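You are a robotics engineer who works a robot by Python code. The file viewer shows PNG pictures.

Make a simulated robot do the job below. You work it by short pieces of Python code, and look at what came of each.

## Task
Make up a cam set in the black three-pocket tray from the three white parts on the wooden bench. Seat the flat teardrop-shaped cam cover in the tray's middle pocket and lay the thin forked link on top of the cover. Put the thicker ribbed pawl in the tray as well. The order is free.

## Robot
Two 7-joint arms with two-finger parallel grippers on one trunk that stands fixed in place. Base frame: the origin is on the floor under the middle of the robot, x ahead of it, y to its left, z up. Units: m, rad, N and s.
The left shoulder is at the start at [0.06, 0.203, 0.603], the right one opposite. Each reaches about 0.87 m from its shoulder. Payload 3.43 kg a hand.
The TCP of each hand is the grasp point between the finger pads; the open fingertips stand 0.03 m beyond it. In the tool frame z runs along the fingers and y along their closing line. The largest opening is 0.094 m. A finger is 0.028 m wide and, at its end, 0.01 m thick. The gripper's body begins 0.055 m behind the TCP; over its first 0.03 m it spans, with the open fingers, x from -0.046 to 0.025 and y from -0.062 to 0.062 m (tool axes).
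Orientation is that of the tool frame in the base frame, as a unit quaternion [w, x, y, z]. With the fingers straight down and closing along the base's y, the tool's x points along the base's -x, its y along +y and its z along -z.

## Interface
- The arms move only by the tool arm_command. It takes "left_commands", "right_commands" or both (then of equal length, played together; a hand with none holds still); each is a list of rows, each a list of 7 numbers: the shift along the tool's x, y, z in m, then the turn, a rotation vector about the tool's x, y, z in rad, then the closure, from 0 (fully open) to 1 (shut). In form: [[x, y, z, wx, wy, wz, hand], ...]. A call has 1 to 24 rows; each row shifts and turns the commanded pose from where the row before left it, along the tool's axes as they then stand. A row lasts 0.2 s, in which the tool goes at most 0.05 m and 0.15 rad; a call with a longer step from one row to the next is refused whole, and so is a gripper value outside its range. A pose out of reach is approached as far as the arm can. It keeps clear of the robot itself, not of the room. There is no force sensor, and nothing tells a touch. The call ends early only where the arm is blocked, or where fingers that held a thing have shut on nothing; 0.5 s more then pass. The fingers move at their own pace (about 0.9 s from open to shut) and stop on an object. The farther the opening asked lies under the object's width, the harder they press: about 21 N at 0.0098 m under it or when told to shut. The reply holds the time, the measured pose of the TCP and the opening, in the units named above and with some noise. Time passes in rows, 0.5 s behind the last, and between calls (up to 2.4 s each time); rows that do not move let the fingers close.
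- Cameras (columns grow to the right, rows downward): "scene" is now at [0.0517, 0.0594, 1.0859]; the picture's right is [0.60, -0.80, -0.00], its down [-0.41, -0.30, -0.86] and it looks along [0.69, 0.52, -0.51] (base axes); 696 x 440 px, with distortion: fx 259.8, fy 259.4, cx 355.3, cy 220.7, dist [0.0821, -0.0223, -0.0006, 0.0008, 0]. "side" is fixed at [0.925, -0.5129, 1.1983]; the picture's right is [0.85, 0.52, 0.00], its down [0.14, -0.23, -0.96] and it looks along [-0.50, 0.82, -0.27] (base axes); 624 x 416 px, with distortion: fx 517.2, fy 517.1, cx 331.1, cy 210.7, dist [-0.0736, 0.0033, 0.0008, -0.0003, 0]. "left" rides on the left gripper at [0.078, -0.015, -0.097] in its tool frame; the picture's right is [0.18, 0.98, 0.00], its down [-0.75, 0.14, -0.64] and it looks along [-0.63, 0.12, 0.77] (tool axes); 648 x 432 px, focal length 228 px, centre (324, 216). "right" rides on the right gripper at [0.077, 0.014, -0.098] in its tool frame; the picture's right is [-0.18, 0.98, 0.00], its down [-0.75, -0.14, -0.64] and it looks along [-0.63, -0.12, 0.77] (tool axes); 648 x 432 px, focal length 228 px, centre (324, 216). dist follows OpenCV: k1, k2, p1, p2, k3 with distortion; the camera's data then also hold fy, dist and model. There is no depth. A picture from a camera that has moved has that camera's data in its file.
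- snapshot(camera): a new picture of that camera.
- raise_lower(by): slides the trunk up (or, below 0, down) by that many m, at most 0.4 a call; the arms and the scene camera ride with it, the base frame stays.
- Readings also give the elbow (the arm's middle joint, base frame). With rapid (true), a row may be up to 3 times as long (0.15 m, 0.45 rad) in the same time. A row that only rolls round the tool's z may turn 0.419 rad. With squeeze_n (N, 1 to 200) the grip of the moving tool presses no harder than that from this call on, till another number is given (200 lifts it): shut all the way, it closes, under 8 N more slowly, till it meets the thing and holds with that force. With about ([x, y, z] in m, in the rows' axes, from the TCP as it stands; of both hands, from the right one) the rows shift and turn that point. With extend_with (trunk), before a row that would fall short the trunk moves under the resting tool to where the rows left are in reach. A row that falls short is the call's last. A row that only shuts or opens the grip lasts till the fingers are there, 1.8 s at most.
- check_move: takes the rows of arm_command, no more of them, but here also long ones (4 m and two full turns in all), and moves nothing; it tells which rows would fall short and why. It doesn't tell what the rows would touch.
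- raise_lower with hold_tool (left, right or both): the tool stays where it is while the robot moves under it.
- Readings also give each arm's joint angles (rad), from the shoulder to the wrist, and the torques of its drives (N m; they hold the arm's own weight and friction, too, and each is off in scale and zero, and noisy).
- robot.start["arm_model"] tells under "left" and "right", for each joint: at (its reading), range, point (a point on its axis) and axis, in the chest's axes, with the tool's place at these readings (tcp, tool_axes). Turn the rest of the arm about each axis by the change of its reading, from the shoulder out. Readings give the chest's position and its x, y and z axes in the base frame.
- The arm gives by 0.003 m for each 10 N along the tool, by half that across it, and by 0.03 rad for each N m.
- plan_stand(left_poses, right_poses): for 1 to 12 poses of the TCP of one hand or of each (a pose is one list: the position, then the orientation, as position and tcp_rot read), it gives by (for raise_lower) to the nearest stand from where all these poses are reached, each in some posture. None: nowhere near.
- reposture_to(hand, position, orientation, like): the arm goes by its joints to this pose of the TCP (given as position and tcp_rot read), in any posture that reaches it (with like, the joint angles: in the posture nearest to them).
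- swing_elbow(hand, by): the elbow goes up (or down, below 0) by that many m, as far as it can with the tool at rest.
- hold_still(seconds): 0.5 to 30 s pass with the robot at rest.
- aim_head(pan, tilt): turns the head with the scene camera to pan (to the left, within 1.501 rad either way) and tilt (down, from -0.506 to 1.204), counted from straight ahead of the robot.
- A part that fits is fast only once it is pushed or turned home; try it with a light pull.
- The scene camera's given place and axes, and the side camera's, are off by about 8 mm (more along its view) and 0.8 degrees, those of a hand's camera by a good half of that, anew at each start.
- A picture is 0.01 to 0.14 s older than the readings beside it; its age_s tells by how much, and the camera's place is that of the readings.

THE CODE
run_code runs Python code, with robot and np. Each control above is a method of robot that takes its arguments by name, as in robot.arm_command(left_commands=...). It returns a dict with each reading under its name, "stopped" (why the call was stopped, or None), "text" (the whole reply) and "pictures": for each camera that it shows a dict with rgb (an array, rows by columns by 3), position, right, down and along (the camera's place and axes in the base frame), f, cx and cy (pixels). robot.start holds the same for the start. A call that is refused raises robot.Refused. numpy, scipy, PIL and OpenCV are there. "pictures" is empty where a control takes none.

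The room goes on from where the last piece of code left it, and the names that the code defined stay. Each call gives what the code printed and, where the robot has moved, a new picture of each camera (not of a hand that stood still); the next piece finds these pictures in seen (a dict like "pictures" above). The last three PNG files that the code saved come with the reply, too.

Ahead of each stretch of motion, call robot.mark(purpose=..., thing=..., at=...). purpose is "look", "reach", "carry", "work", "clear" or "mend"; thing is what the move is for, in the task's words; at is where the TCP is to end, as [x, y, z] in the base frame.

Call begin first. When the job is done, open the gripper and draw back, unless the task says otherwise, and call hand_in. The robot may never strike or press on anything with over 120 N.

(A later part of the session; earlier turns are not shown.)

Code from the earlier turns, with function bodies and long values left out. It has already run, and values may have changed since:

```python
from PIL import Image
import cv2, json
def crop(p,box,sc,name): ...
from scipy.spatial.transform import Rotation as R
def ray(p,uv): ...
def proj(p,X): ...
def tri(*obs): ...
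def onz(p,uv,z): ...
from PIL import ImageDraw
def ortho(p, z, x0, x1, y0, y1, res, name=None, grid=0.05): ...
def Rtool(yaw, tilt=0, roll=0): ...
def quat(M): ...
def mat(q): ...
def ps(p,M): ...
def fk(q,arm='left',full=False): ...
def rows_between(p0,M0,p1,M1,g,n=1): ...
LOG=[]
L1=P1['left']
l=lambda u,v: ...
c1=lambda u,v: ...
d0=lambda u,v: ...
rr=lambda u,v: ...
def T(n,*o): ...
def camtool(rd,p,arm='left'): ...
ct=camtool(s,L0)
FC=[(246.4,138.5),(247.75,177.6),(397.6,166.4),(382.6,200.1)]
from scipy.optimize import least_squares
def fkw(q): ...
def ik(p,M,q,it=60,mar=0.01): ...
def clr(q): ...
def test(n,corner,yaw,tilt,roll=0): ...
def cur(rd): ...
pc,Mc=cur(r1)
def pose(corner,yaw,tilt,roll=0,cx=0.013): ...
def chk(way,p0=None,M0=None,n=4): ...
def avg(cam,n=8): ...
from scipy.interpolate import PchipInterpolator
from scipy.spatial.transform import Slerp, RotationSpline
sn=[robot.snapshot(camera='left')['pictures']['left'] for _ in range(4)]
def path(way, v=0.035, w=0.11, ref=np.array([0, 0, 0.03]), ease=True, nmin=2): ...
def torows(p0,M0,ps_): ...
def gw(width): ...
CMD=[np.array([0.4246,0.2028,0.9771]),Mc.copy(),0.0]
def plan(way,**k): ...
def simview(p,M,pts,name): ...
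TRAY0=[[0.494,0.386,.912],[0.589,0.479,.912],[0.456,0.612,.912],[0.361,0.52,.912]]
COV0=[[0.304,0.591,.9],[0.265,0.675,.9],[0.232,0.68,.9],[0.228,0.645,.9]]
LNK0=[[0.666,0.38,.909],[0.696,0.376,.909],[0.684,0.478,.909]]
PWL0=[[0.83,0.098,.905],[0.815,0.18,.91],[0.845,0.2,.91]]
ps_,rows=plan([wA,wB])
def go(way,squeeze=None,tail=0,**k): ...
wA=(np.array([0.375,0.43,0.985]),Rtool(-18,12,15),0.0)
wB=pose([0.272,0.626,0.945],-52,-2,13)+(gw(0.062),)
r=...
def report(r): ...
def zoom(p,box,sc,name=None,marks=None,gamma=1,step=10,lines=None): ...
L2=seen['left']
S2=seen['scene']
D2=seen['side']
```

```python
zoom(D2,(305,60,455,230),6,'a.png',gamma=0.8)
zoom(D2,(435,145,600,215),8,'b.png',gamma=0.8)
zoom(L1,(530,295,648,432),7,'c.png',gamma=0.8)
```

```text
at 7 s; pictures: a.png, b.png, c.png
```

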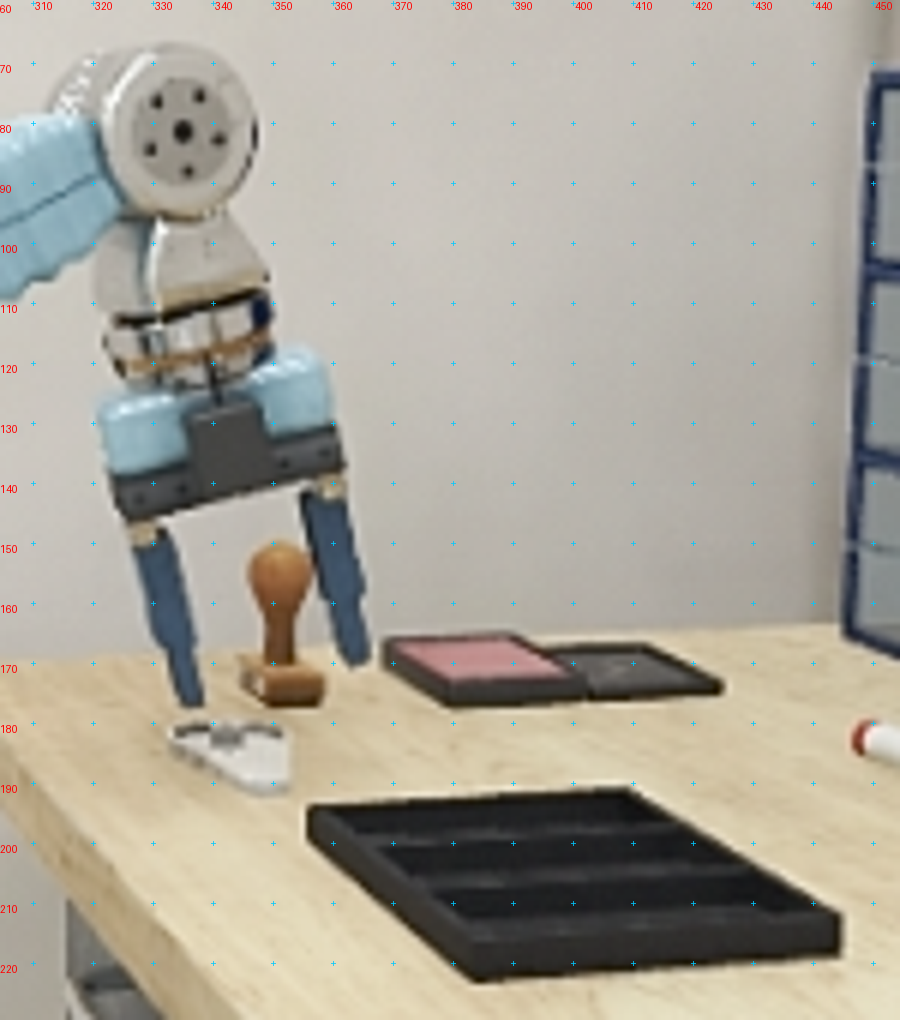

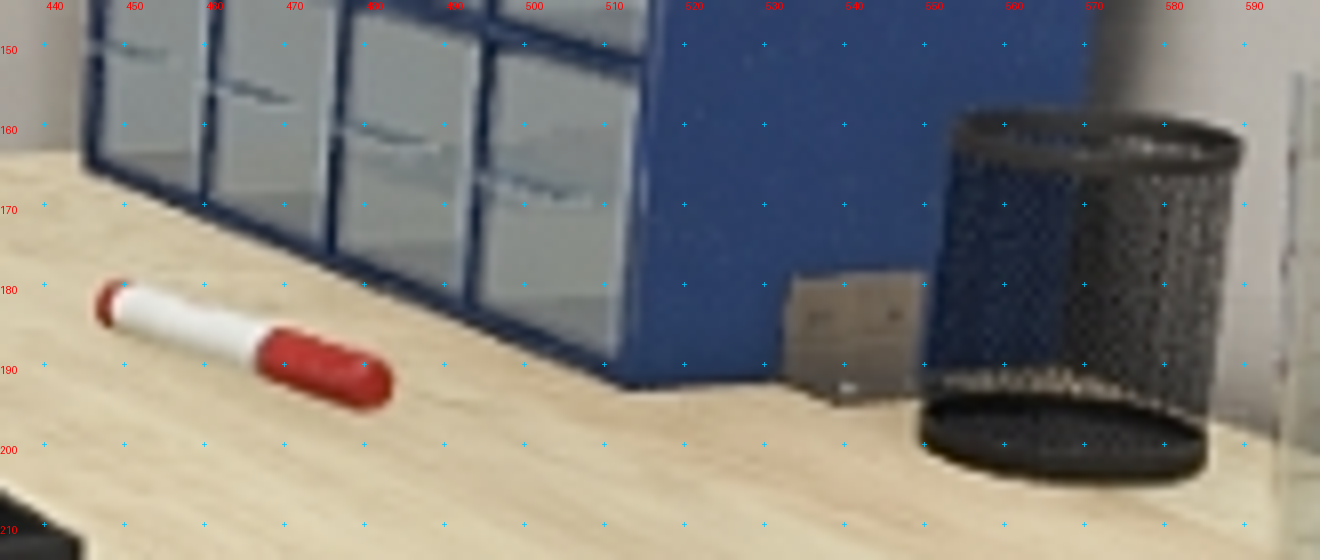

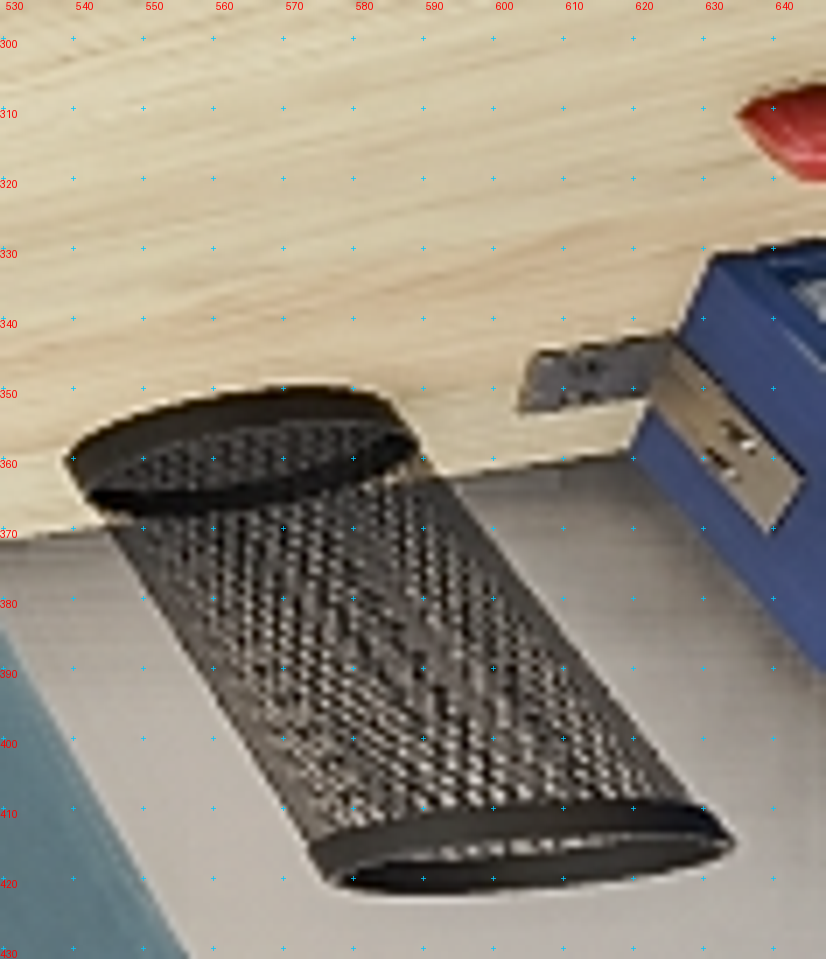

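```python
def Z(box,sc): return lambda x,y:(box[0]+x/sc-.5,box[1]+y/sc-.5)
def dark(p,uv,rad):
    g=p['rgb'].astype(float).mean(2);u,v=uv
    for _ in range(5):
        U,V=np.meshgrid(np.arange(int(u-rad-1),int(u+rad+3)),np.arange(int(v-rad-1),int(v+rad+3)))
        w=g[V,U];mk=np.hypot(U-u,V-v)<=rad;th=(w[mk].min()+2*np.percentile(w[mk],85))/3
        w=np.maximum(th-w,0)*mk;u=(U*w).sum()/w.sum();v=(V*w).sum()/w.sum()
    return (u,v)
PAR={}; PRI={}
def par(n,v,sig=None):
    PAR[n]=np.atleast_1d(np.array(v,float))
    if sig is not None: PRI[n]=(PAR[n].copy(),np.broadcast_to(np.array(sig,float),PAR[n].shape))
for c,k in (('left',.6),('right',.6),('scene',1),('side',1)): par('c_'+c,np.zeros(6),np.array([.007,.007,.012,.012,.012,.012])*k)
par('zb',.897,.02);par('wf',.0135,.001);par('pad',0,.0005);par('dw',.04,.01)
par('tray',[.475,.499,np.radians(44.5),.067,.094,.016],[.05,.05,.3,.02,.02,.01])
OBS=[];LINES=[]
def toolpose(i,P,arm='left'):
    rd=LOG[i][0];p=np.array(rd[arm+'_position']);M=mat(rd[arm+'_tcp_rot'])
    k='n%d'%i
    if arm=='left' and k in P: p=p+P[k][:3];M=cv2.Rodrigues(P[k][3:])[0]@M
    return p,M
CT={'position':np.array([0.078,-0.0146,-0.097]),'right':ct['right'],'down':ct['down'],'along':ct['along']}
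def cam(i,c,P=None):
    P=PAR if P is None else P
    q=dict(LOG[i][1][c]);A=np.array([q['right'],q['down'],q['along']]).T;o=np.array(q['position'])
    if c=='left':
        p,M=toolpose(i,P);A=M@np.array([CT['right'],CT['down'],CT['along']]).T;o=p+M@CT['position']
    d=P['c_'+c];o=o+A@d[:3];A=A@cv2.Rodrigues(d[3:])[0]
    q['position']=o;q['right'],q['down'],q['along']=A.T;return q
def trayp(a,b,h):
    def f(P):
        t=P['tray'];c,s_=np.cos(t[2]),np.sin(t[2]);return np.array([t[0]+a*t[3]*c-b*t[4]*s_,t[1]+a*t[3]*s_+b*t[4]*c,P['zb'][0]+h*t[5]])
    return f
def fing(i,sx,sy,out=0):
    def f(P):
        p,M=toolpose(i,P);return p+M@np.array([sx*P['wf'][0],sy*(LOG[i][0]['left_width']/2+P['pad'][0]+out),0.03])
    return f
def wrist(i,sgn=-1):
    ax=fkw(np.array(LOG[i][0]['left_joint angles']))[3][5]
    def f(P):
        p,M=toolpose(i,P);return p-0.205*M[:,2]+sgn*ax*P['dw'][0]
    return f
def pt(n,init,onb=False):
    if n not in PAR: par(n,init[:2] if onb else init,0.2)
    return (lambda P:np.r_[P[n],P['zb']]) if onb else (lambda P:P[n])
def ob(i,c,f,uv,sig=0.5):
    if 'n%d'%i not in PAR: par('n%d'%i,np.zeros(6),[.0004]*3+[.0015]*3)
    OBS.append((i,c,f,np.array(uv,float),sig))
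def obl(i,c,f1,f2,uv,sig=0.4):
    if 'n%d'%i not in PAR: par('n%d'%i,np.zeros(6),[.0004]*3+[.0015]*3)
    LINES.append((i,c,f1,f2,np.array(uv,float),sig))
def solve(show=1.5):
    keys=list(PAR);sz=np.cumsum([0]+[len(PAR[k]) for k in keys])
    un=lambda x:{k:x[sz[j]:sz[j+1]] for j,k in enumerate(keys)}
    def res(x):
        P=un(x);out=[];cs={}
        def C(i,c):
            if (i,c) not in cs:cs[i,c]=cam(i,c,P)
            return cs[i,c]
        for i,c,f,uv,sg in OBS: out.append((proj(C(i,c),f(P))[0]-uv)/sg)
        for i,c,f1,f2,uv,sg in LINES:
            a,b=proj(C(i,c),[f1(P),f2(P)]);d=(b-a)/np.linalg.norm(b-a);out.append([(d[0]*(uv-a)[1]-d[1]*(uv-a)[0])/sg])
        for k,(m_,sg) in PRI.items():out.append((P[k]-m_)/sg)
        return np.concatenate(out)
    so=least_squares(res,np.concatenate([PAR[k] for k in keys]),x_scale=0.001,loss='soft_l1',f_scale=2,max_nfev=30)
    PAR.update(un(so.x));SD=un(np.sqrt(np.diag(np.linalg.inv(so.jac.T@so.jac))))
    print('cost',so.cost,len(so.fun))
    for j,(i,c,f,uv,sg) in enumerate(OBS):
        e=so.fun[2*j:2*j+2]
        if np.linalg.norm(e)>show:print(' res',j,i,c,uv,e*sg)
    return SD
# fingers in the hand camera
for (sx,sy),uv,sg in zip([(1,-1),(-1,-1),(1,1),(-1,1)],FC,(.3,.7,.3,.5)):ob(1,'left',fing(1,sx,sy),uv,sg)
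za=Z((230,0),5);zb_=Z((485,120),5);zs=Z((195,110),6);zd=Z((305,60),6);ze=Z((435,145),8);zl=Z((530,295),7)
ob(3,'left',fing(3,1,-1),za(223,722),.3);ob(3,'left',fing(3,1,1),za(717,816),.3);ob(3,'left',fing(3,-1,1),za(657,990),.5)
ob(3,'side',fing(3,-1,-1,.005),zd(194,707));ob(3,'side',fing(3,-1,1,.005),zd(360,666))
ob(3,'scene',fing(3,-1,1),zs(205,437),.7);ob(3,'scene',fing(3,1,1),zs(125,434),.7);ob(3,'scene',fing(3,0,-1,.009),zs(90,558),.7)
zz=Z((180,100),5);ob(0,'side',fing(0,0,-1,.009),zz(535,887),.7);ob(0,'side',fing(0,0,1),zz(700,797),.7)
for i,c,uv,rad in [(0,'side',zz(533,195),3.2),(1,'side',(286,79),3.2),(3,'side',zd(183,131),3),(0,'scene',Z((340,10),4)(527,188),5),(1,'scene',Z((340,10),4)(527,188),5)]:
    u=dark(LOG[i][1][c],uv,rad);print(uv,u);ob(i,c,wrist(i),u,.4)
f=pt('marker',[.49,.787,.905]);ob(3,'left',f,zb_(387,162));ob(3,'scene',f,zs(344,339));ob(3,'side',f,ze(112,303),.7)
f=pt('cab',[.66,.77],True);ob(3,'left',f,zb_(344,519));ob(3,'scene',f,zs(604,277));ob(3,'side',f,ze(627,391));ob(1,'left',f,zl(712,256))
f=pt('cupt',[.79,.77,1]);ob(3,'left',f,zb_(616,923),.8);ob(3,'scene',f,zs(754,80));ob(3,'side',f,ze(1098,136));ob(1,'left',f,zl(532,864),.8)
f=pt('cupb',[.79,.77],True);ob(3,'left',f,zb_(320,685),1);ob(3,'scene',f,zs(768,233));ob(3,'side',f,ze(1063,452),.7);ob(1,'left',f,zl(225,430),1)
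f=pt('cboss',[.25,.66,.907]);ob(3,'left',f,za(403,222),.3);ob(3,'side',f,zd(226,724));ob(1,'scene',f,Z((165,195),16)(362,212),.4)
f=pt('ctip',[.3,.59,.903]);ob(3,'left',f,za(352,885));ob(3,'side',f,zd(278,782),1);ob(3,'scene',f,zs(235,592),.7)
for k,uv in [((-1,1,0),(459,594)),((-1,1,1),(452,561)),((1,1,1),(495,428)),((1,-1,1),(945,403)),((-1,-1,1),(984,522)),((-1,-1,0),(987,556))]:ob(3,'scene',trayp(*k),zs(*uv))
for k,uv in [((-1,1,1),(306,805)),((-1,1,0),(307,836)),((1,1,1),(630,787)),((1,-1,1),(843,912)),((1,-1,0),(843,957)),((-1,-1,0),(473,982))]:ob(3,'side',trayp(*k),zd(*uv))
for k,uv in [((-1,-1,0),(104,495)),((-1,-1,1),(146,553)),((1,-1,1),(262,898))]:ob(1,'left',trayp(*k),l(*uv))
ob(0,'left',trayp(-1,-1,0),(535.5,313.5),1);ob(0,'left',trayp(1,-1,1),(555,380.5),1)
obl(1,'left',trayp(-1,-1,0),trayp(-1,1,0),l(1128,115));obl(1,'left',trayp(1,-1,1),trayp(1,1,1),l(1128,680))
for uv in((330,1197),(668,1160)):obl(3,'left',trayp(-1,1,0),trayp(1,1,0),za(*uv))
f=pt('pboss',[.836,.188,.925]);ob(1,'right',f,rr(858,443));ob(1,'scene',f,c1(947,117));ob(1,'side',f,Z((505,268),16)(624,197),.3)
SD=solve()
for k in PAR:print(k,PAR[k],SD[k])
```

```text
(286.1, 138.5) (np.float64(286.13001793098397), np.float64(138.76982471548283))
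(286, 79) (np.float64(285.1287830006439), np.float64(82.37282678686414))
(335.0, 81.33333333333333) (np.float64(335.03132118451026), np.float64(81.46412300683372))
(471.25, 56.5) (np.float64(471.6808164826235), np.float64(56.83106267029973))
(471.25, 56.5) (np.float64(471.59559099346916), np.float64(57.832623185757285))
cost 25.185643966157546 195
 res 5 3 left [372.9 162.7] [ 0.2058 -0.5727]
 res 6 3 left [360.9 197.5] [-0.3271 -0.7642]
 res 30 3 left [548.5 256.5] [0.7361 1.4586]
 res 36 1 scene [187.125 207.75 ] [ 0.5205 -0.4048]
c_left [ 0.0033  0.0069 -0.0027 -0.007  -0.0063 -0.0088] [0.0004 0.0005 0.0008 0.003  0.0025 0.0017]
c_right [ 0.0017 -0.0033 -0.0004  0.0032  0.0019 -0.0056] [0.004  0.0037 0.0048 0.0067 0.0062 0.0064]
c_scene [-0.0012  0.0038 -0.01   -0.0017 -0.0114  0.0031] [0.0018 0.0015 0.0011 0.0023 0.0028 0.0021]
c_side [ 0.0002 -0.0009 -0.0071  0.0055 -0.0059 -0.0001] [0.0026 0.0019 0.0023 0.0017 0.0022 0.0017]
zb [0.9003] [0.0006]
wf [0.0138] [0.0002]
pad [0.0009] [0.0002]
dw [0.0366] [0.001]
tray [0.4655 0.5066 0.7856 0.068  0.1017 0.0149] [0.0006 0.0007 0.0032 0.0004 0.0004 0.0004]
n1 [ 0.0001  0.     -0.0002 -0.0003 -0.0001 -0.0004] [0.0004 0.0003 0.0003 0.0012 0.0014 0.0012]
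n3 [-0.     -0.0001  0.0002  0.0003 -0.0011 -0.    ] [0.0004 0.0004 0.0004 0.0014 0.0014 0.0014]
n0 [ 0.      0.      0.     -0.0007  0.0002 -0.0002] [0.0004 0.0003 0.0003 0.0013 0.0014 0.0014]
marker [0.4813 0.8011 0.908 ] [0.0015 0.0013 0.0011]
cab [0.6531 0.795 ] [0.0012 0.0014]
cupt [0.7845 0.786  0.9968] [0.0015 0.0018 0.0011]
cupb [0.7845 0.7838] [0.0018 0.002 ]
cboss [0.2314 0.6605 0.911 ] [0.0006 0.0006 0.0011]
ctip [0.2932 0.592  0.9042] [0.0008 0.0007 0.0013]
pboss [0.8322 0.1928 0.9221] [0.0014 0.0018 0.0011]
at 7 s; pictures: none, as the robot has not moved
```

```python
C2=cam(3,'left')
ortho(C2,0.906,0.18,0.33,0.56,0.71,0.00015,'a.png',0.01)
ortho(cam(1,'left'),0.9152,0.33,0.6,0.37,0.64,0.00027,'b.png',0.02)
zc=0.906
Lp=[onz(C2,za(*uv),zc) for uv in [(153,180),(161,270),(187,400),(215,520),(245,660),(288,835)]]
Rp=[onz(C2,za(*uv),zc) for uv in [(626,200),(610,310),(575,405),(533,530),(487,655),(420,845)]]
bs=onz(C2,za(403,222),0.911);tp=onz(C2,za(352,885),zc)
d1=Lp[-1]-Lp[2];d2=Rp[-1]-Rp[2];u=d1/np.linalg.norm(d1)+d2/np.linalg.norm(d2);u/=np.linalg.norm(u);v=np.array([-u[1],u[0],0])
print(bs,tp,np.degrees(np.arctan2(u[1],u[0])))
for X in Lp+Rp+[tp]:print(((X-bs)@u).round(4),((X-bs)@v).round(4))
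def intray(X):
    t=PAR['tray'];c,s_=np.cos(t[2]),np.sin(t[2]);d=np.array(X)[:2]-t[:2];return np.array([d[0]*c+d[1]*s_,-d[0]*s_+d[1]*c,X[2]-PAR['zb'][0]])
C1=cam(1,'left')
for n,uv in [('R near right',(190,560)),('R near left',(611,417)),('M near right',(660,400)),('R far right',(283,880)),('R far left',(618,795)),('M far right',(650,787)),('M far left',(1045,685)),('L far right',(1088,672))]:print(n,intray(onz(C1,l(*uv),0.9152)))
for z in (0.901,0.903,0.905):print(z,intray(onz(C1,l(568,752),z)),intray(onz(C1,l(980,640),z)))
```

```text
[0.2314 0.6606 0.911 ] [0.2922 0.5926 0.906 ] -48.10057490413284
-0.0004 -0.028
0.0079 -0.0275
0.0211 -0.025
0.0349 -0.0218
0.0536 -0.0179
0.0818 -0.0112
-0.005 0.0284
0.0063 0.0287
0.0173 0.026
0.0333 0.0227
0.0513 0.0183
0.0835 0.0109
0.0911 -0.0002
R near right [-0.0624 -0.0959  0.0149]
R near left [-0.0618 -0.0355  0.0149]
M near right [-0.0618 -0.0292  0.0149]
R far right [ 0.0609 -0.0966  0.0149]
R far left [ 0.062  -0.0354  0.0149]
M far right [ 0.0621 -0.03    0.0149]
M far left [0.0625 0.0307 0.0149]
L far right [0.0618 0.0366 0.0149]
0.901 [ 0.0684 -0.0351  0.0007] [0.0687 0.0327 0.0007]
0.903 [ 0.0643 -0.0363  0.0027] [0.0645 0.0308 0.0027]
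0.905 [ 0.0601 -0.0375  0.0047] [0.0604 0.0289 0.0047]
at 7 s; pictures: a.png, b.png
```

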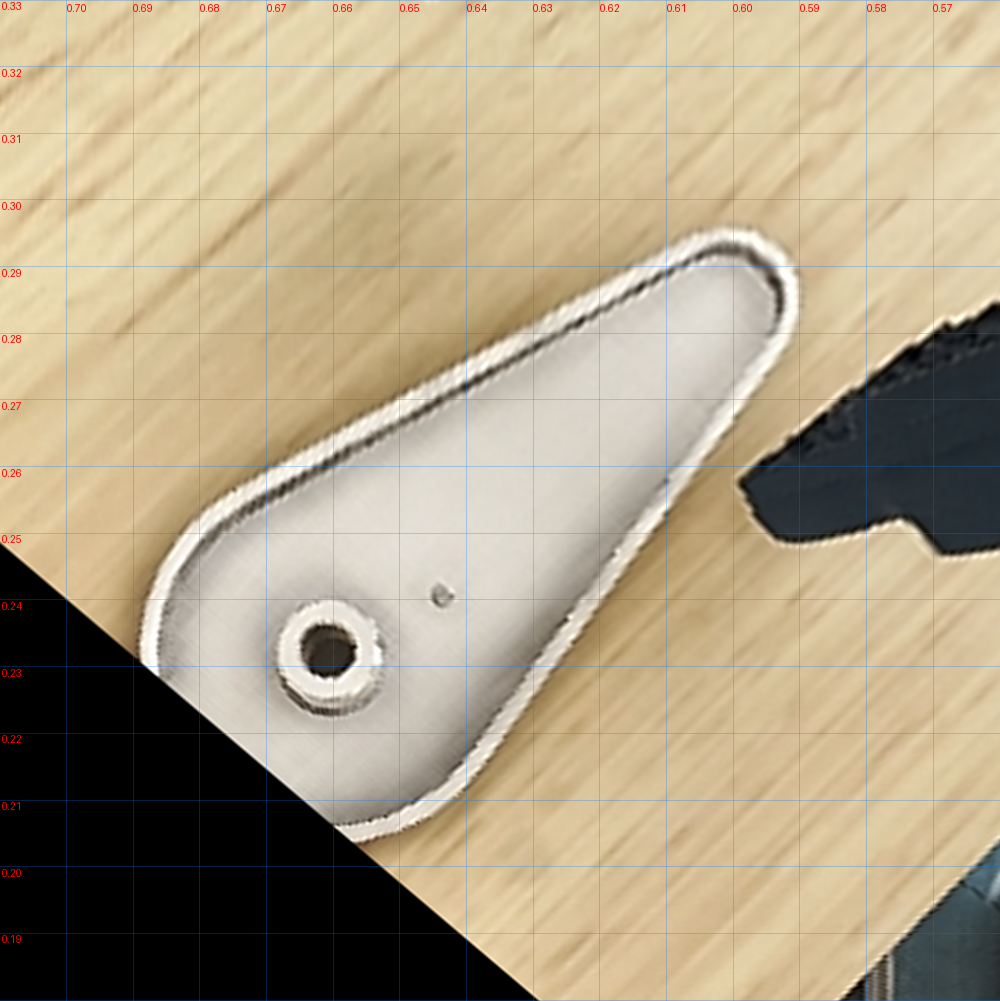

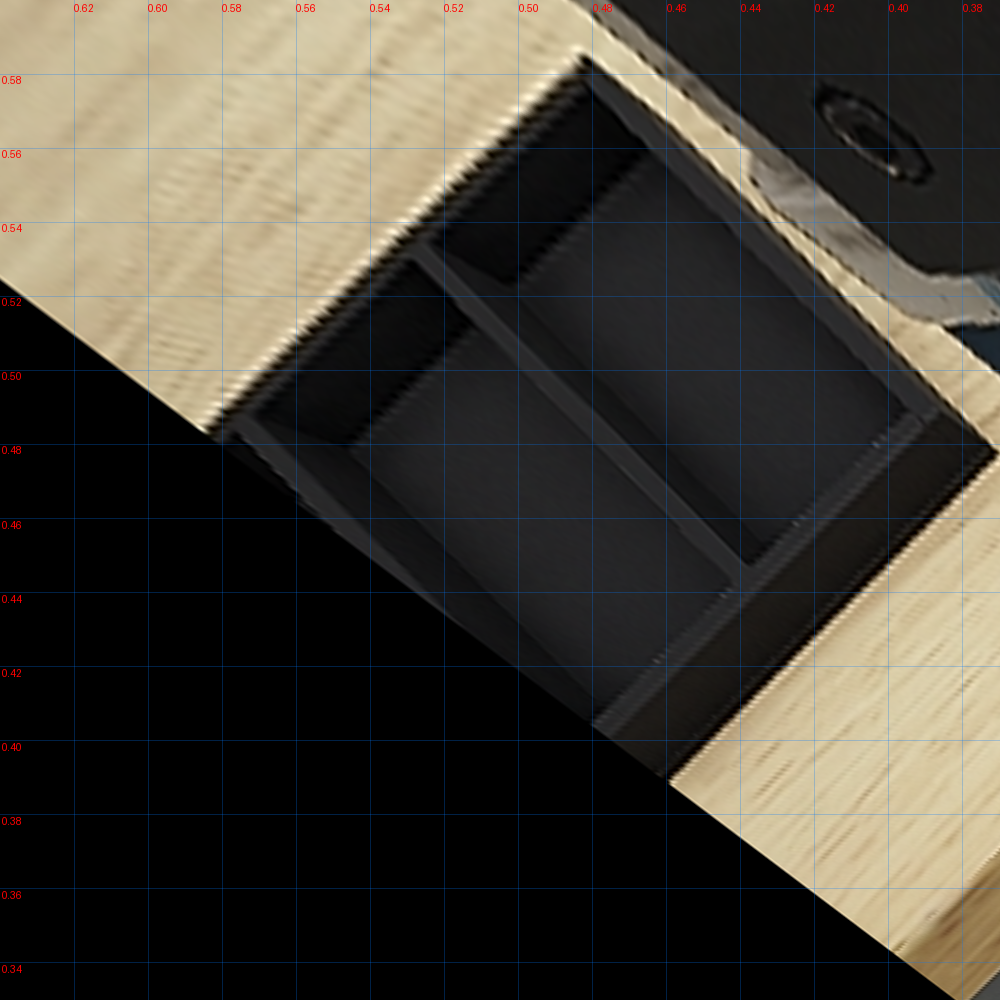

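```python
def lean(az,m): return R.from_rotvec(np.radians(m)*np.array([np.sin(np.radians(az)),-np.cos(np.radians(az)),0])).as_matrix()
def tipat(X,M,cx=0): return np.array(X,float)-M@np.array([cx,0,0.03]),M
qc=np.array(LOG[3][0]['left_joint angles'])
print(fkw(qc)[0],LOG[3][0]['left_position'])
def minlean(X,yaw,az,q):
    for m_ in np.arange(-4,25,0.5):
        p,M=tipat(X,lean(az,m_)@Rtool(yaw));qq,e=ik(p,M,q,it=150,mar=0.005)
        if e<2e-4:return m_,qq.round(2)
for z in (0.905,0.915,0.925,0.945):
    print(z,minlean([0.2314,0.6606,z],-48,69.5,qc),minlean([0.4432,0.4843,z+0.0035],45,36.3,np.r_[qc[:6],0.2]))
Mg=lean(69.5,3)@Rtool(-48.1)
w1=tipat([0.2314,0.6606,0.921],lean(69.5,7)@Rtool(-48.1))+(gw(0.028),)
w2=tipat([0.2314,0.6606,0.9065],Mg)+(gw(0.028),)
ps_,rows=plan([w1,w2],v=0.015);print(robot.check_move(left_commands=rows)['text'])
# heights of rim and boss from the low views
bs=np.array([0.2314,0.6606,0]);ang=np.radians(-48.1)
def cover_outline(b,ang,z,ins=0):
    a=np.radians(13);t1=np.linspace(np.pi/2-a,3*np.pi/2+a,30);t2=np.linspace(-np.pi/2+a,np.pi/2-a,12)
    P=np.r_[np.c_[np.cos(t1),np.sin(t1)]*(0.0285-ins),np.c_[np.cos(t2),np.sin(t2)]*(0.0112-ins)+[0.080,0]];P=np.r_[P,P[:1]]
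    c,s_=np.cos(ang),np.sin(ang);return np.c_[b[0]+P[:,0]*c-P[:,1]*s_,b[1]+P[:,0]*s_+P[:,1]*c,np.full(len(P),z)]
def circ(b,r_,z):
    t=np.linspace(0,2*np.pi,25);return np.c_[b[0]+r_*np.cos(t),b[1]+r_*np.sin(t),np.full(25,z)]
for (i,c,box,scl,nm) in [(0,'scene',(150,155,230,185),16,'a.png'),(1,'scene',(165,195,245,225),16,'b.png'),(3,'side',(325,170,365,200),24,'c.png')]:
    C=cam(i,c);a_=zoom(C,box,scl,None,step=0,lines=[proj(C,x) for x in (cover_outline(bs,ang,0.9003),cover_outline(bs,ang,0.906),circ(bs,.0075,.911))]);b_=zoom(C,box,scl,None,step=0)
    Image.fromarray(np.vstack([np.array(a_),np.array(b_)])).save(nm)
```

```text
[0.2724 0.6099 0.9754] [0.2754, 0.6114, 0.9736]
0.905 (np.float64(2.0), array([ 0.61,  0.29, -0.83,  0.55,  0.17,  2.  , -2.11])) (np.float64(1.0), array([-0.03,  0.4 , -0.67,  0.62, -0.05,  1.99,  0.17]))
0.915 (np.float64(4.0), array([ 0.52,  0.31, -1.04,  0.53,  0.28,  2.  , -2.15])) (np.float64(2.5), array([-0.05,  0.41, -0.75,  0.58, -0.01,  2.  ,  0.16]))
0.925 (np.float64(5.5), array([ 0.67,  0.27, -0.66,  0.49,  0.08,  2.  , -2.07])) (np.float64(4.5), array([-0.04,  0.39, -0.68,  0.56, -0.06,  2.  ,  0.18]))
0.945 (np.float64(9.5), array([ 0.52,  0.29, -1.02,  0.45,  0.27,  2.  , -2.13])) (np.float64(8.5), array([-0.07,  0.37, -0.68,  0.52, -0.08,  1.99,  0.18]))
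8 rows; max step 0.0186 0.043
every row is in reach
at 7 s; pictures: scene, side, a.png, b.png, c.png
```

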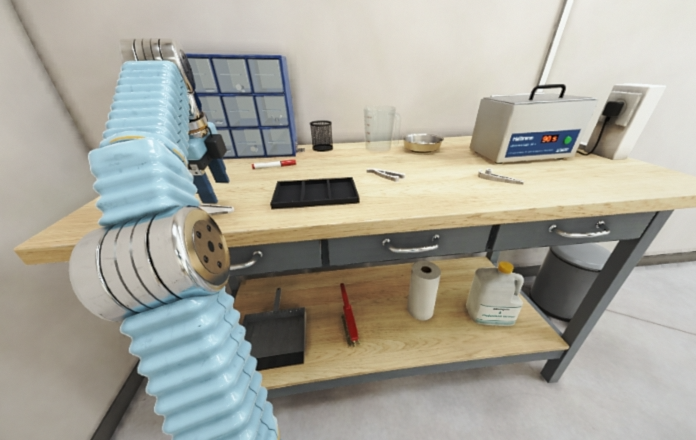

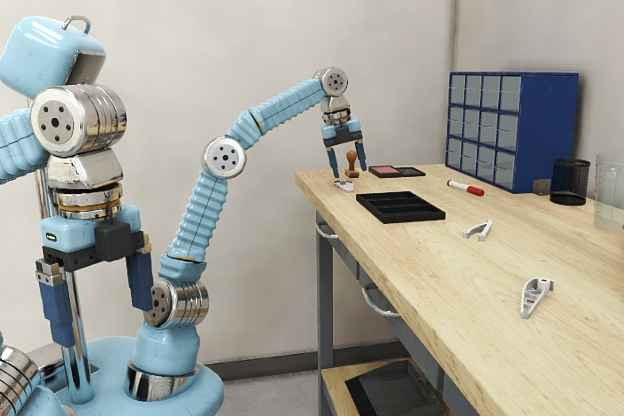

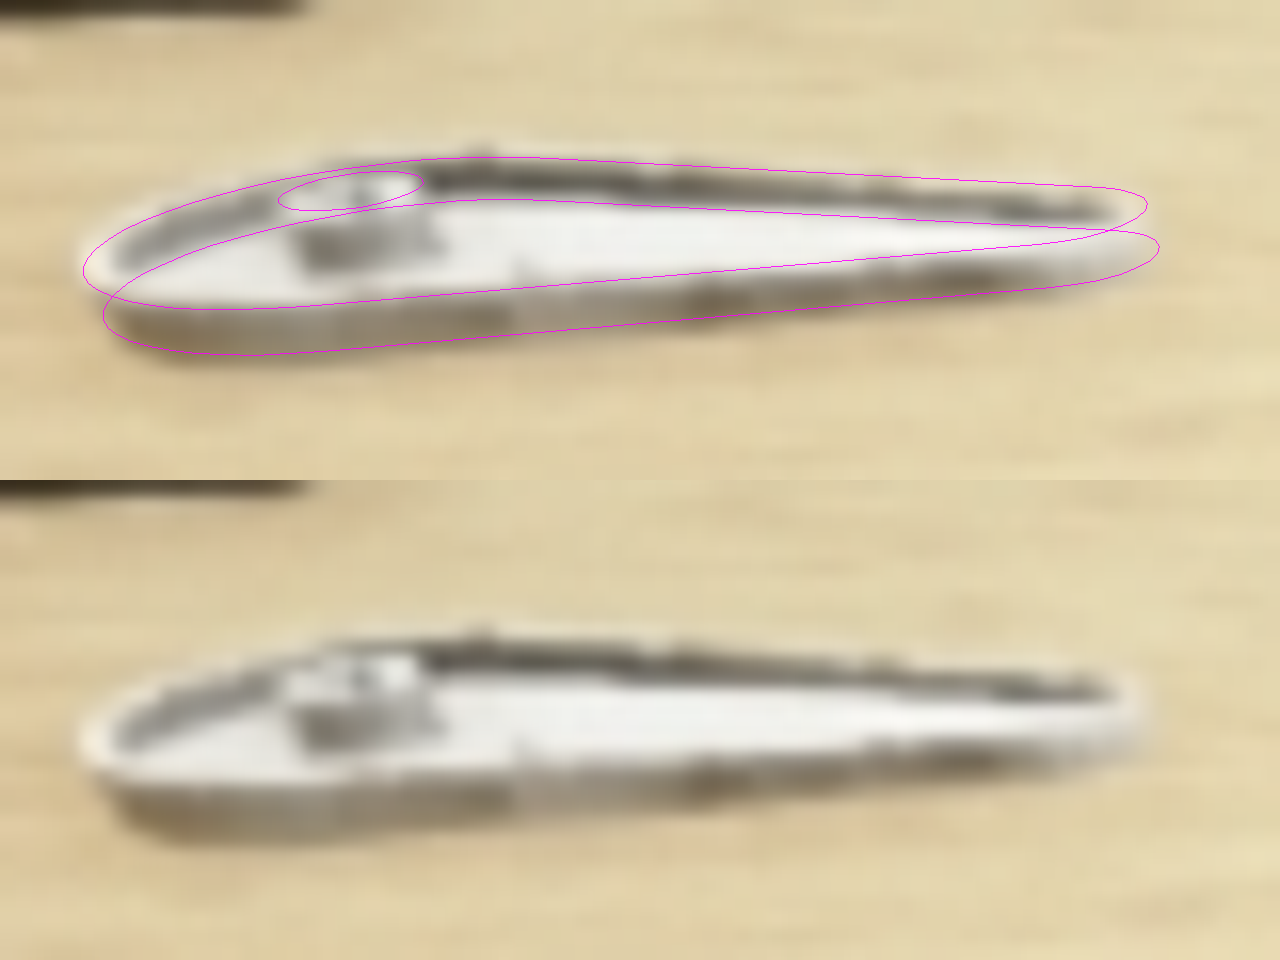

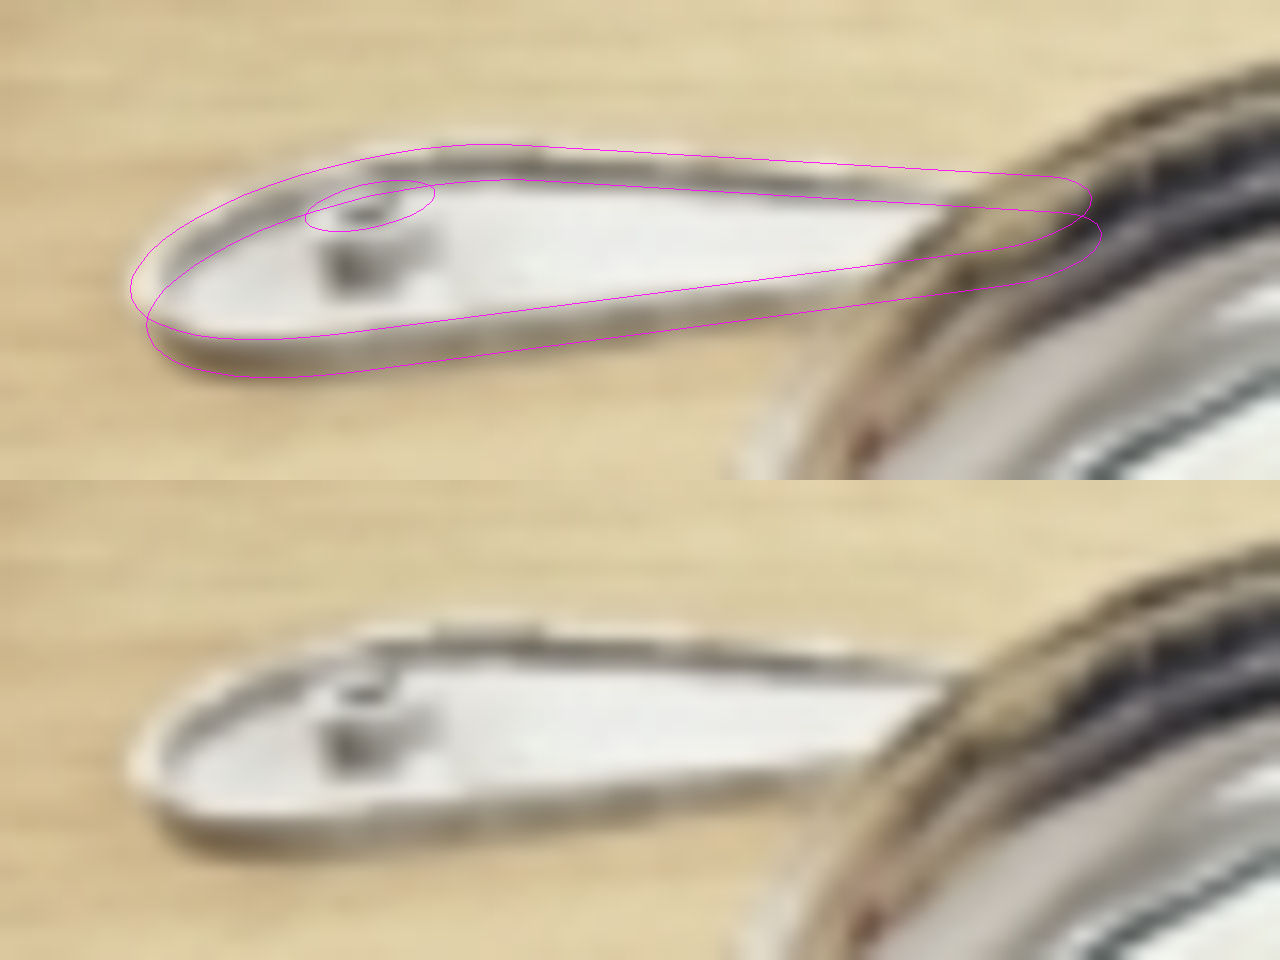

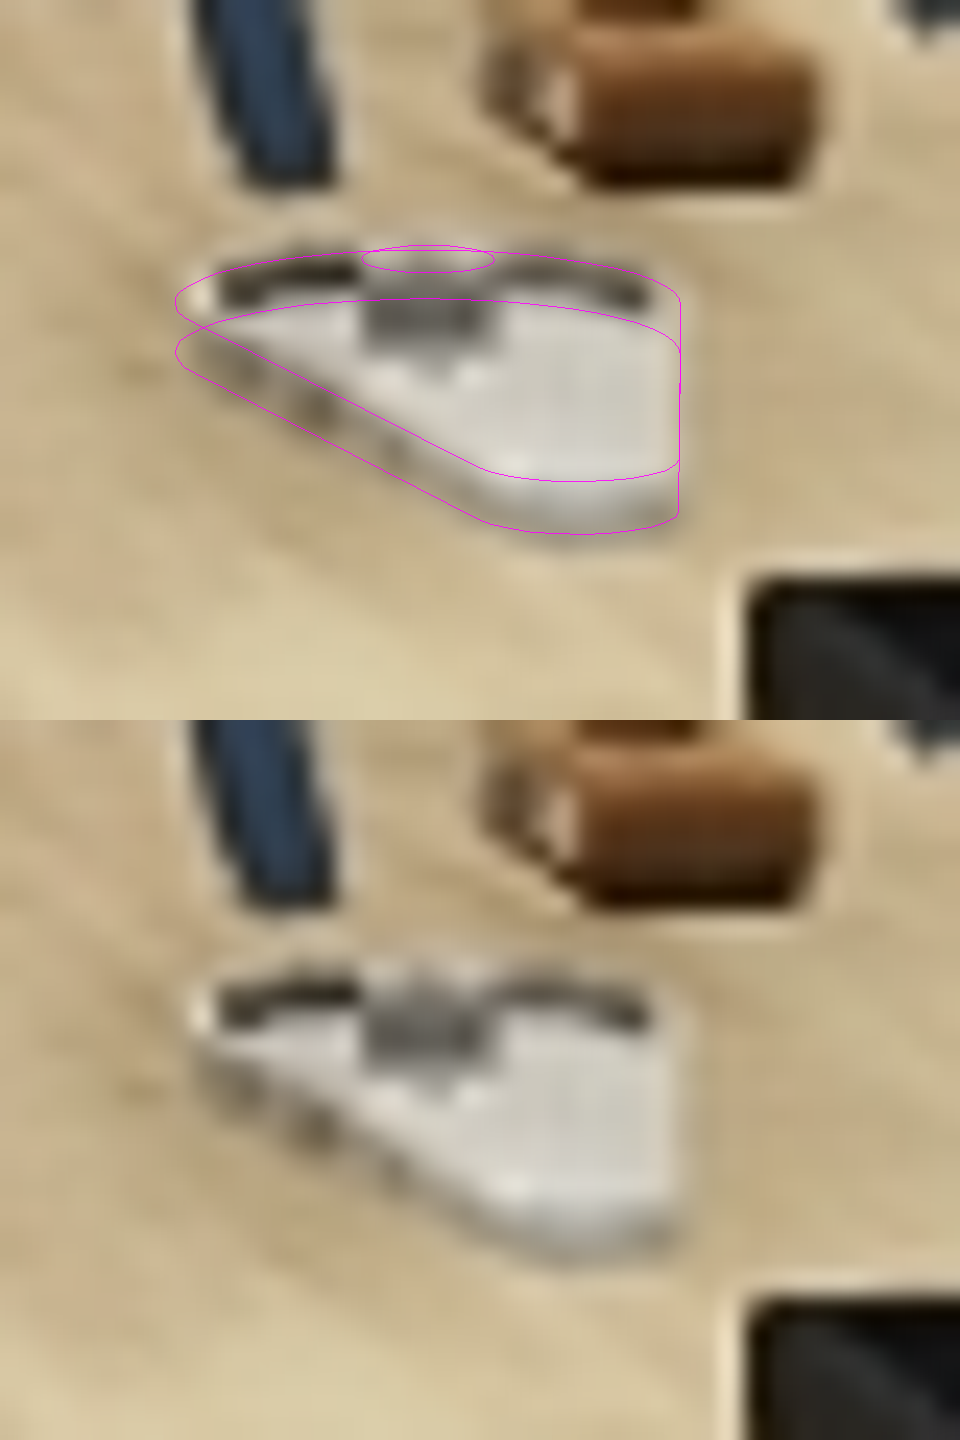

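```python
uc=np.array([np.cos(ang),np.sin(ang),0])
Xg=np.array([0.2314,0.6606,0.9045])+0.0015*uc
Mg=lean(69.5,2.7)@Rtool(-48.1)
robot.mark(purpose="reach",thing="cam cover",at=[float(x) for x in tipat(Xg,Mg)[0]])
g=gw(0.020)
w1=tipat(Xg+[0.006,-0.006,0.024],lean(69.5,8.5)@Rtool(-48.5))+(g,)
w2=tipat(Xg+[0,0,0.0095],lean(69.5,4.7)@Rtool(-48.1))+(g,)
r=go([w1,w2],v=0.015)
i=len(LOG)-1;C=cam(i,'left')
zoom(C,(230,90,400,250),6,'a.png',gamma=.7,marks=[proj(C,fing(i,a,b)(PAR))[0] for a in(1,-1) for b in (1,-1)],lines=[proj(C,x) for x in (cover_outline(bs,ang,0.906),circ(bs,.0075,.911))])
```

```text
7 rows; max step 0.015 0.037
# 4 stopped None t 8.8 pos [0.2299 0.6566 0.9433] err [-1.6409 -0.581  -0.5991] rot [-0.0153 -0.0606 -0.0023] w 0.0204
  q [0.473, 0.25, -0.948, 0.613, 0.159, 1.946, -2.119] tau [-2.46, -11.54, 0.31, -5.54, -0.01, -0.06, -0.04] chest [0.0005, 0.0006, 0.695]
at 9 s; pictures: scene, left, side, a.png
```

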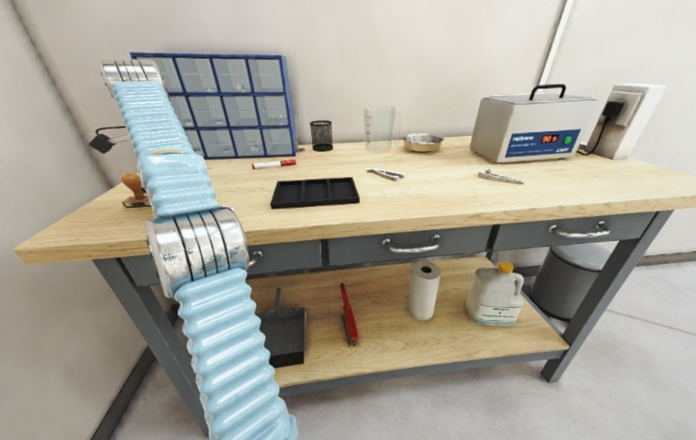

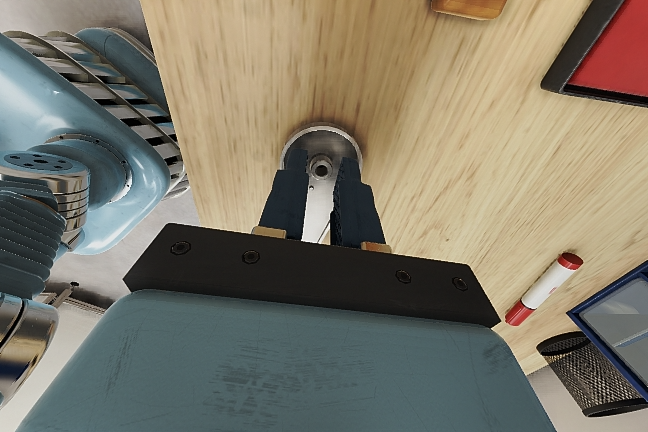

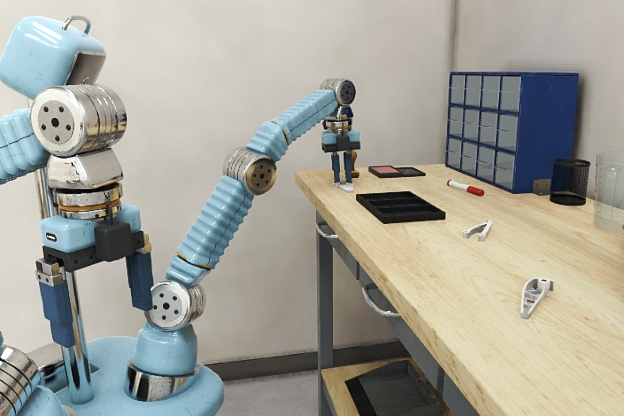

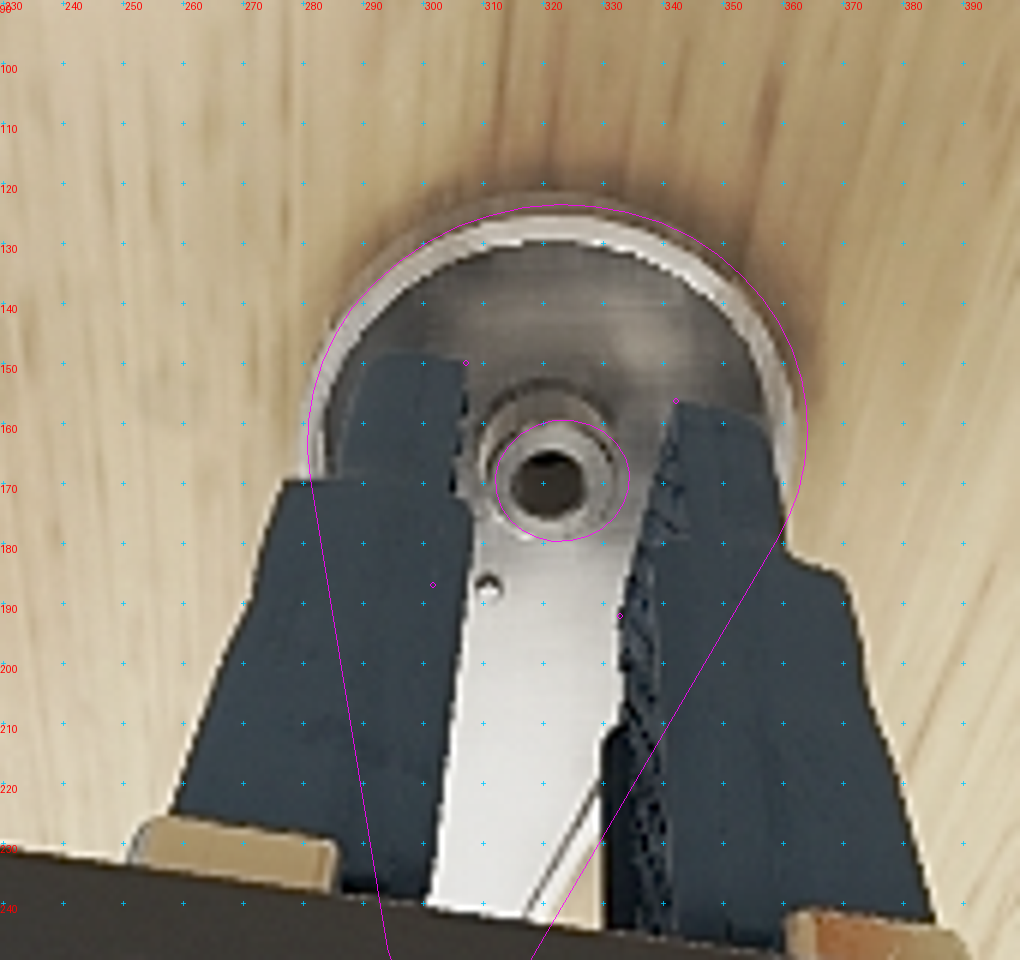

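```python
CM_LOG={3:(wB[0].copy(),wB[1].copy()),4:(CMD[0].copy(),CMD[1].copy())}
def report(r):
    pics={}
    for c in ('left','side','scene'): pics[c]=robot.snapshot(camera=c)['pictures'][c]
    LOG.append((r,pics));CM_LOG[len(LOG)-1]=(CMD[0].copy(),CMD[1].copy())
    p,M=cur(r)
    print('#',len(LOG)-1,'stopped',r['stopped'],'t',r['time_s'],'pos',p,'err',(p-CMD[0])*1000,'rot',np.degrees(R.from_matrix(M@CMD[1].T).as_rotvec()),'w',r['left_width'])
    print('  q',r['left_joint angles'],'tau',r['left_joint torques'],'chest',r['chest position'])
def toolpose(i,P,arm='left'):
    rd=LOG[i][0];p=np.array(rd[arm+'_position']);M=mat(rd[arm+'_tcp_rot'])
    if i in CM_LOG: p=(p+CM_LOG[i][0])/2
    k='n%d'%i
    if k in P: p=p+P[k][:3];M=cv2.Rodrigues(P[k][3:])[0]@M
    return p,M
print(LOG[4][1]['left']['position'],seen['left']['position'],cur(LOG[4][0])[0]+cur(LOG[4][0])[1]@CT['position'])
print(dark(LOG[4][1]['left'],(320.7,170.3),8),dark(seen['left'],(320.7,170.3),8))
z4=Z((230,90),6)
ob(4,'left',pt('cboss',0),dark(LOG[4][1]['left'],(320.7,170.3),8),.3)
f=pt('cpin',[.24,.644,.904]);ob(4,'left',f,z4(488,591),.4);ob(3,'left',f,za(351,394),.4)
ob(4,'left',fing(4,1,-1),z4(467,362),.4);ob(4,'left',fing(4,1,1),z4(676,402),.4)
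ob(4,'left',pt('cab',0,True),(566,313),1);ob(4,'left',pt('marker',0),(572.5,257),1)
SD=solve()
for k in ('c_left','zb','tray','cboss','cpin','n3','n4'):print(k,PAR[k],SD[k])
p,M=toolpose(4,PAR);print(p-CMD[0],M.T@(PAR['cboss']-p))
```

```text
[0.1652 0.6977 1.0418] [0.1652 0.6977 1.0418] [0.164  0.6974 1.0418]
(np.float64(321.08662985996324), np.float64(170.15985710338677)) (np.float64(321.0872443463229), np.float64(170.1625112490855))
cost 26.409895090279782 218
 res 5 3 left [372.9 162.7] [ 0.215 -0.571]
 res 6 3 left [360.9 197.5] [-0.3226 -0.7679]
 res 30 3 left [548.5 256.5] [0.6903 1.5069]
 res 36 1 scene [187.125 207.75 ] [ 0.4672 -0.5277]
c_left [ 0.0032  0.007  -0.0025 -0.0064 -0.0058 -0.0088] [0.0004 0.0005 0.0006 0.0029 0.0023 0.0016]
zb [0.9005] [0.0006]
tray [0.4655 0.5064 0.7855 0.068  0.1017 0.0149] [0.0006 0.0006 0.0031 0.0004 0.0004 0.0004]
cboss [0.2312 0.66   0.9117] [0.0005 0.0004 0.0009]
cpin [0.2409 0.6433 0.905 ] [0.0006 0.0004 0.0013]
n3 [-0.0001 -0.0002  0.0003  0.0003 -0.0013  0.0006] [0.0003 0.0003 0.0004 0.0014 0.0014 0.0013]
n4 [ 0.0001  0.0001 -0.0001 -0.0002  0.0006 -0.0006] [0.0003 0.0003 0.0004 0.0015 0.0014 0.0014]
[-0.0008 -0.0002 -0.0004] [0.0007 0.     0.0319]
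at 9 s; pictures: none, as the robot has not moved
```

```python
def go(way,squeeze=None,grip=None,**k):
    ps_,rows=plan(way,**k)
    if grip is not None: rows+= [[0,0,0,0,0,0,rows[-1][6]],[0,0,0,0,0,0,float(grip)]]
    c=robot.check_move(left_commands=rows)['text']
    if 'every row' not in c: raise Exception(c)
    kw={} if squeeze is None else {'squeeze_n':squeeze}
    r=robot.arm_command(left_commands=rows,**kw)
    CMD[0],CMD[1],_=ps_[-1];CMD[2]=rows[-1][6]
    report(r);return r
r=go([tipat(Xg+[0,0,0.0002],Mg)+(g,)],v=0.006,grip=1.0)
i=len(LOG)-1;C=cam(i,'left');bs=PAR['cboss'].copy()
zoom(C,(230,90,400,250),6,'a.png',gamma=.7,lines=[proj(C,x) for x in (cover_outline(bs,ang,0.906),circ(bs,.0075,.9117))])
```

```text
3 rows; max step 0.0036 0.013
# 5 stopped None t 10.3 pos [0.2314 0.6565 0.935 ] err [-0.5068 -1.6598  0.3333] rot [-0.2267 -0.0831  0.0433] w 0.014
  q [0.508, 0.271, -0.941, 0.607, 0.183, 1.969, -2.126] tau [-1.93, -11.75, -0.13, -5.97, 0.03, 0.09, -0.04] chest [0.0005, 0.0006, 0.695]
at 10 s; pictures: scene, left, side, a.png
```

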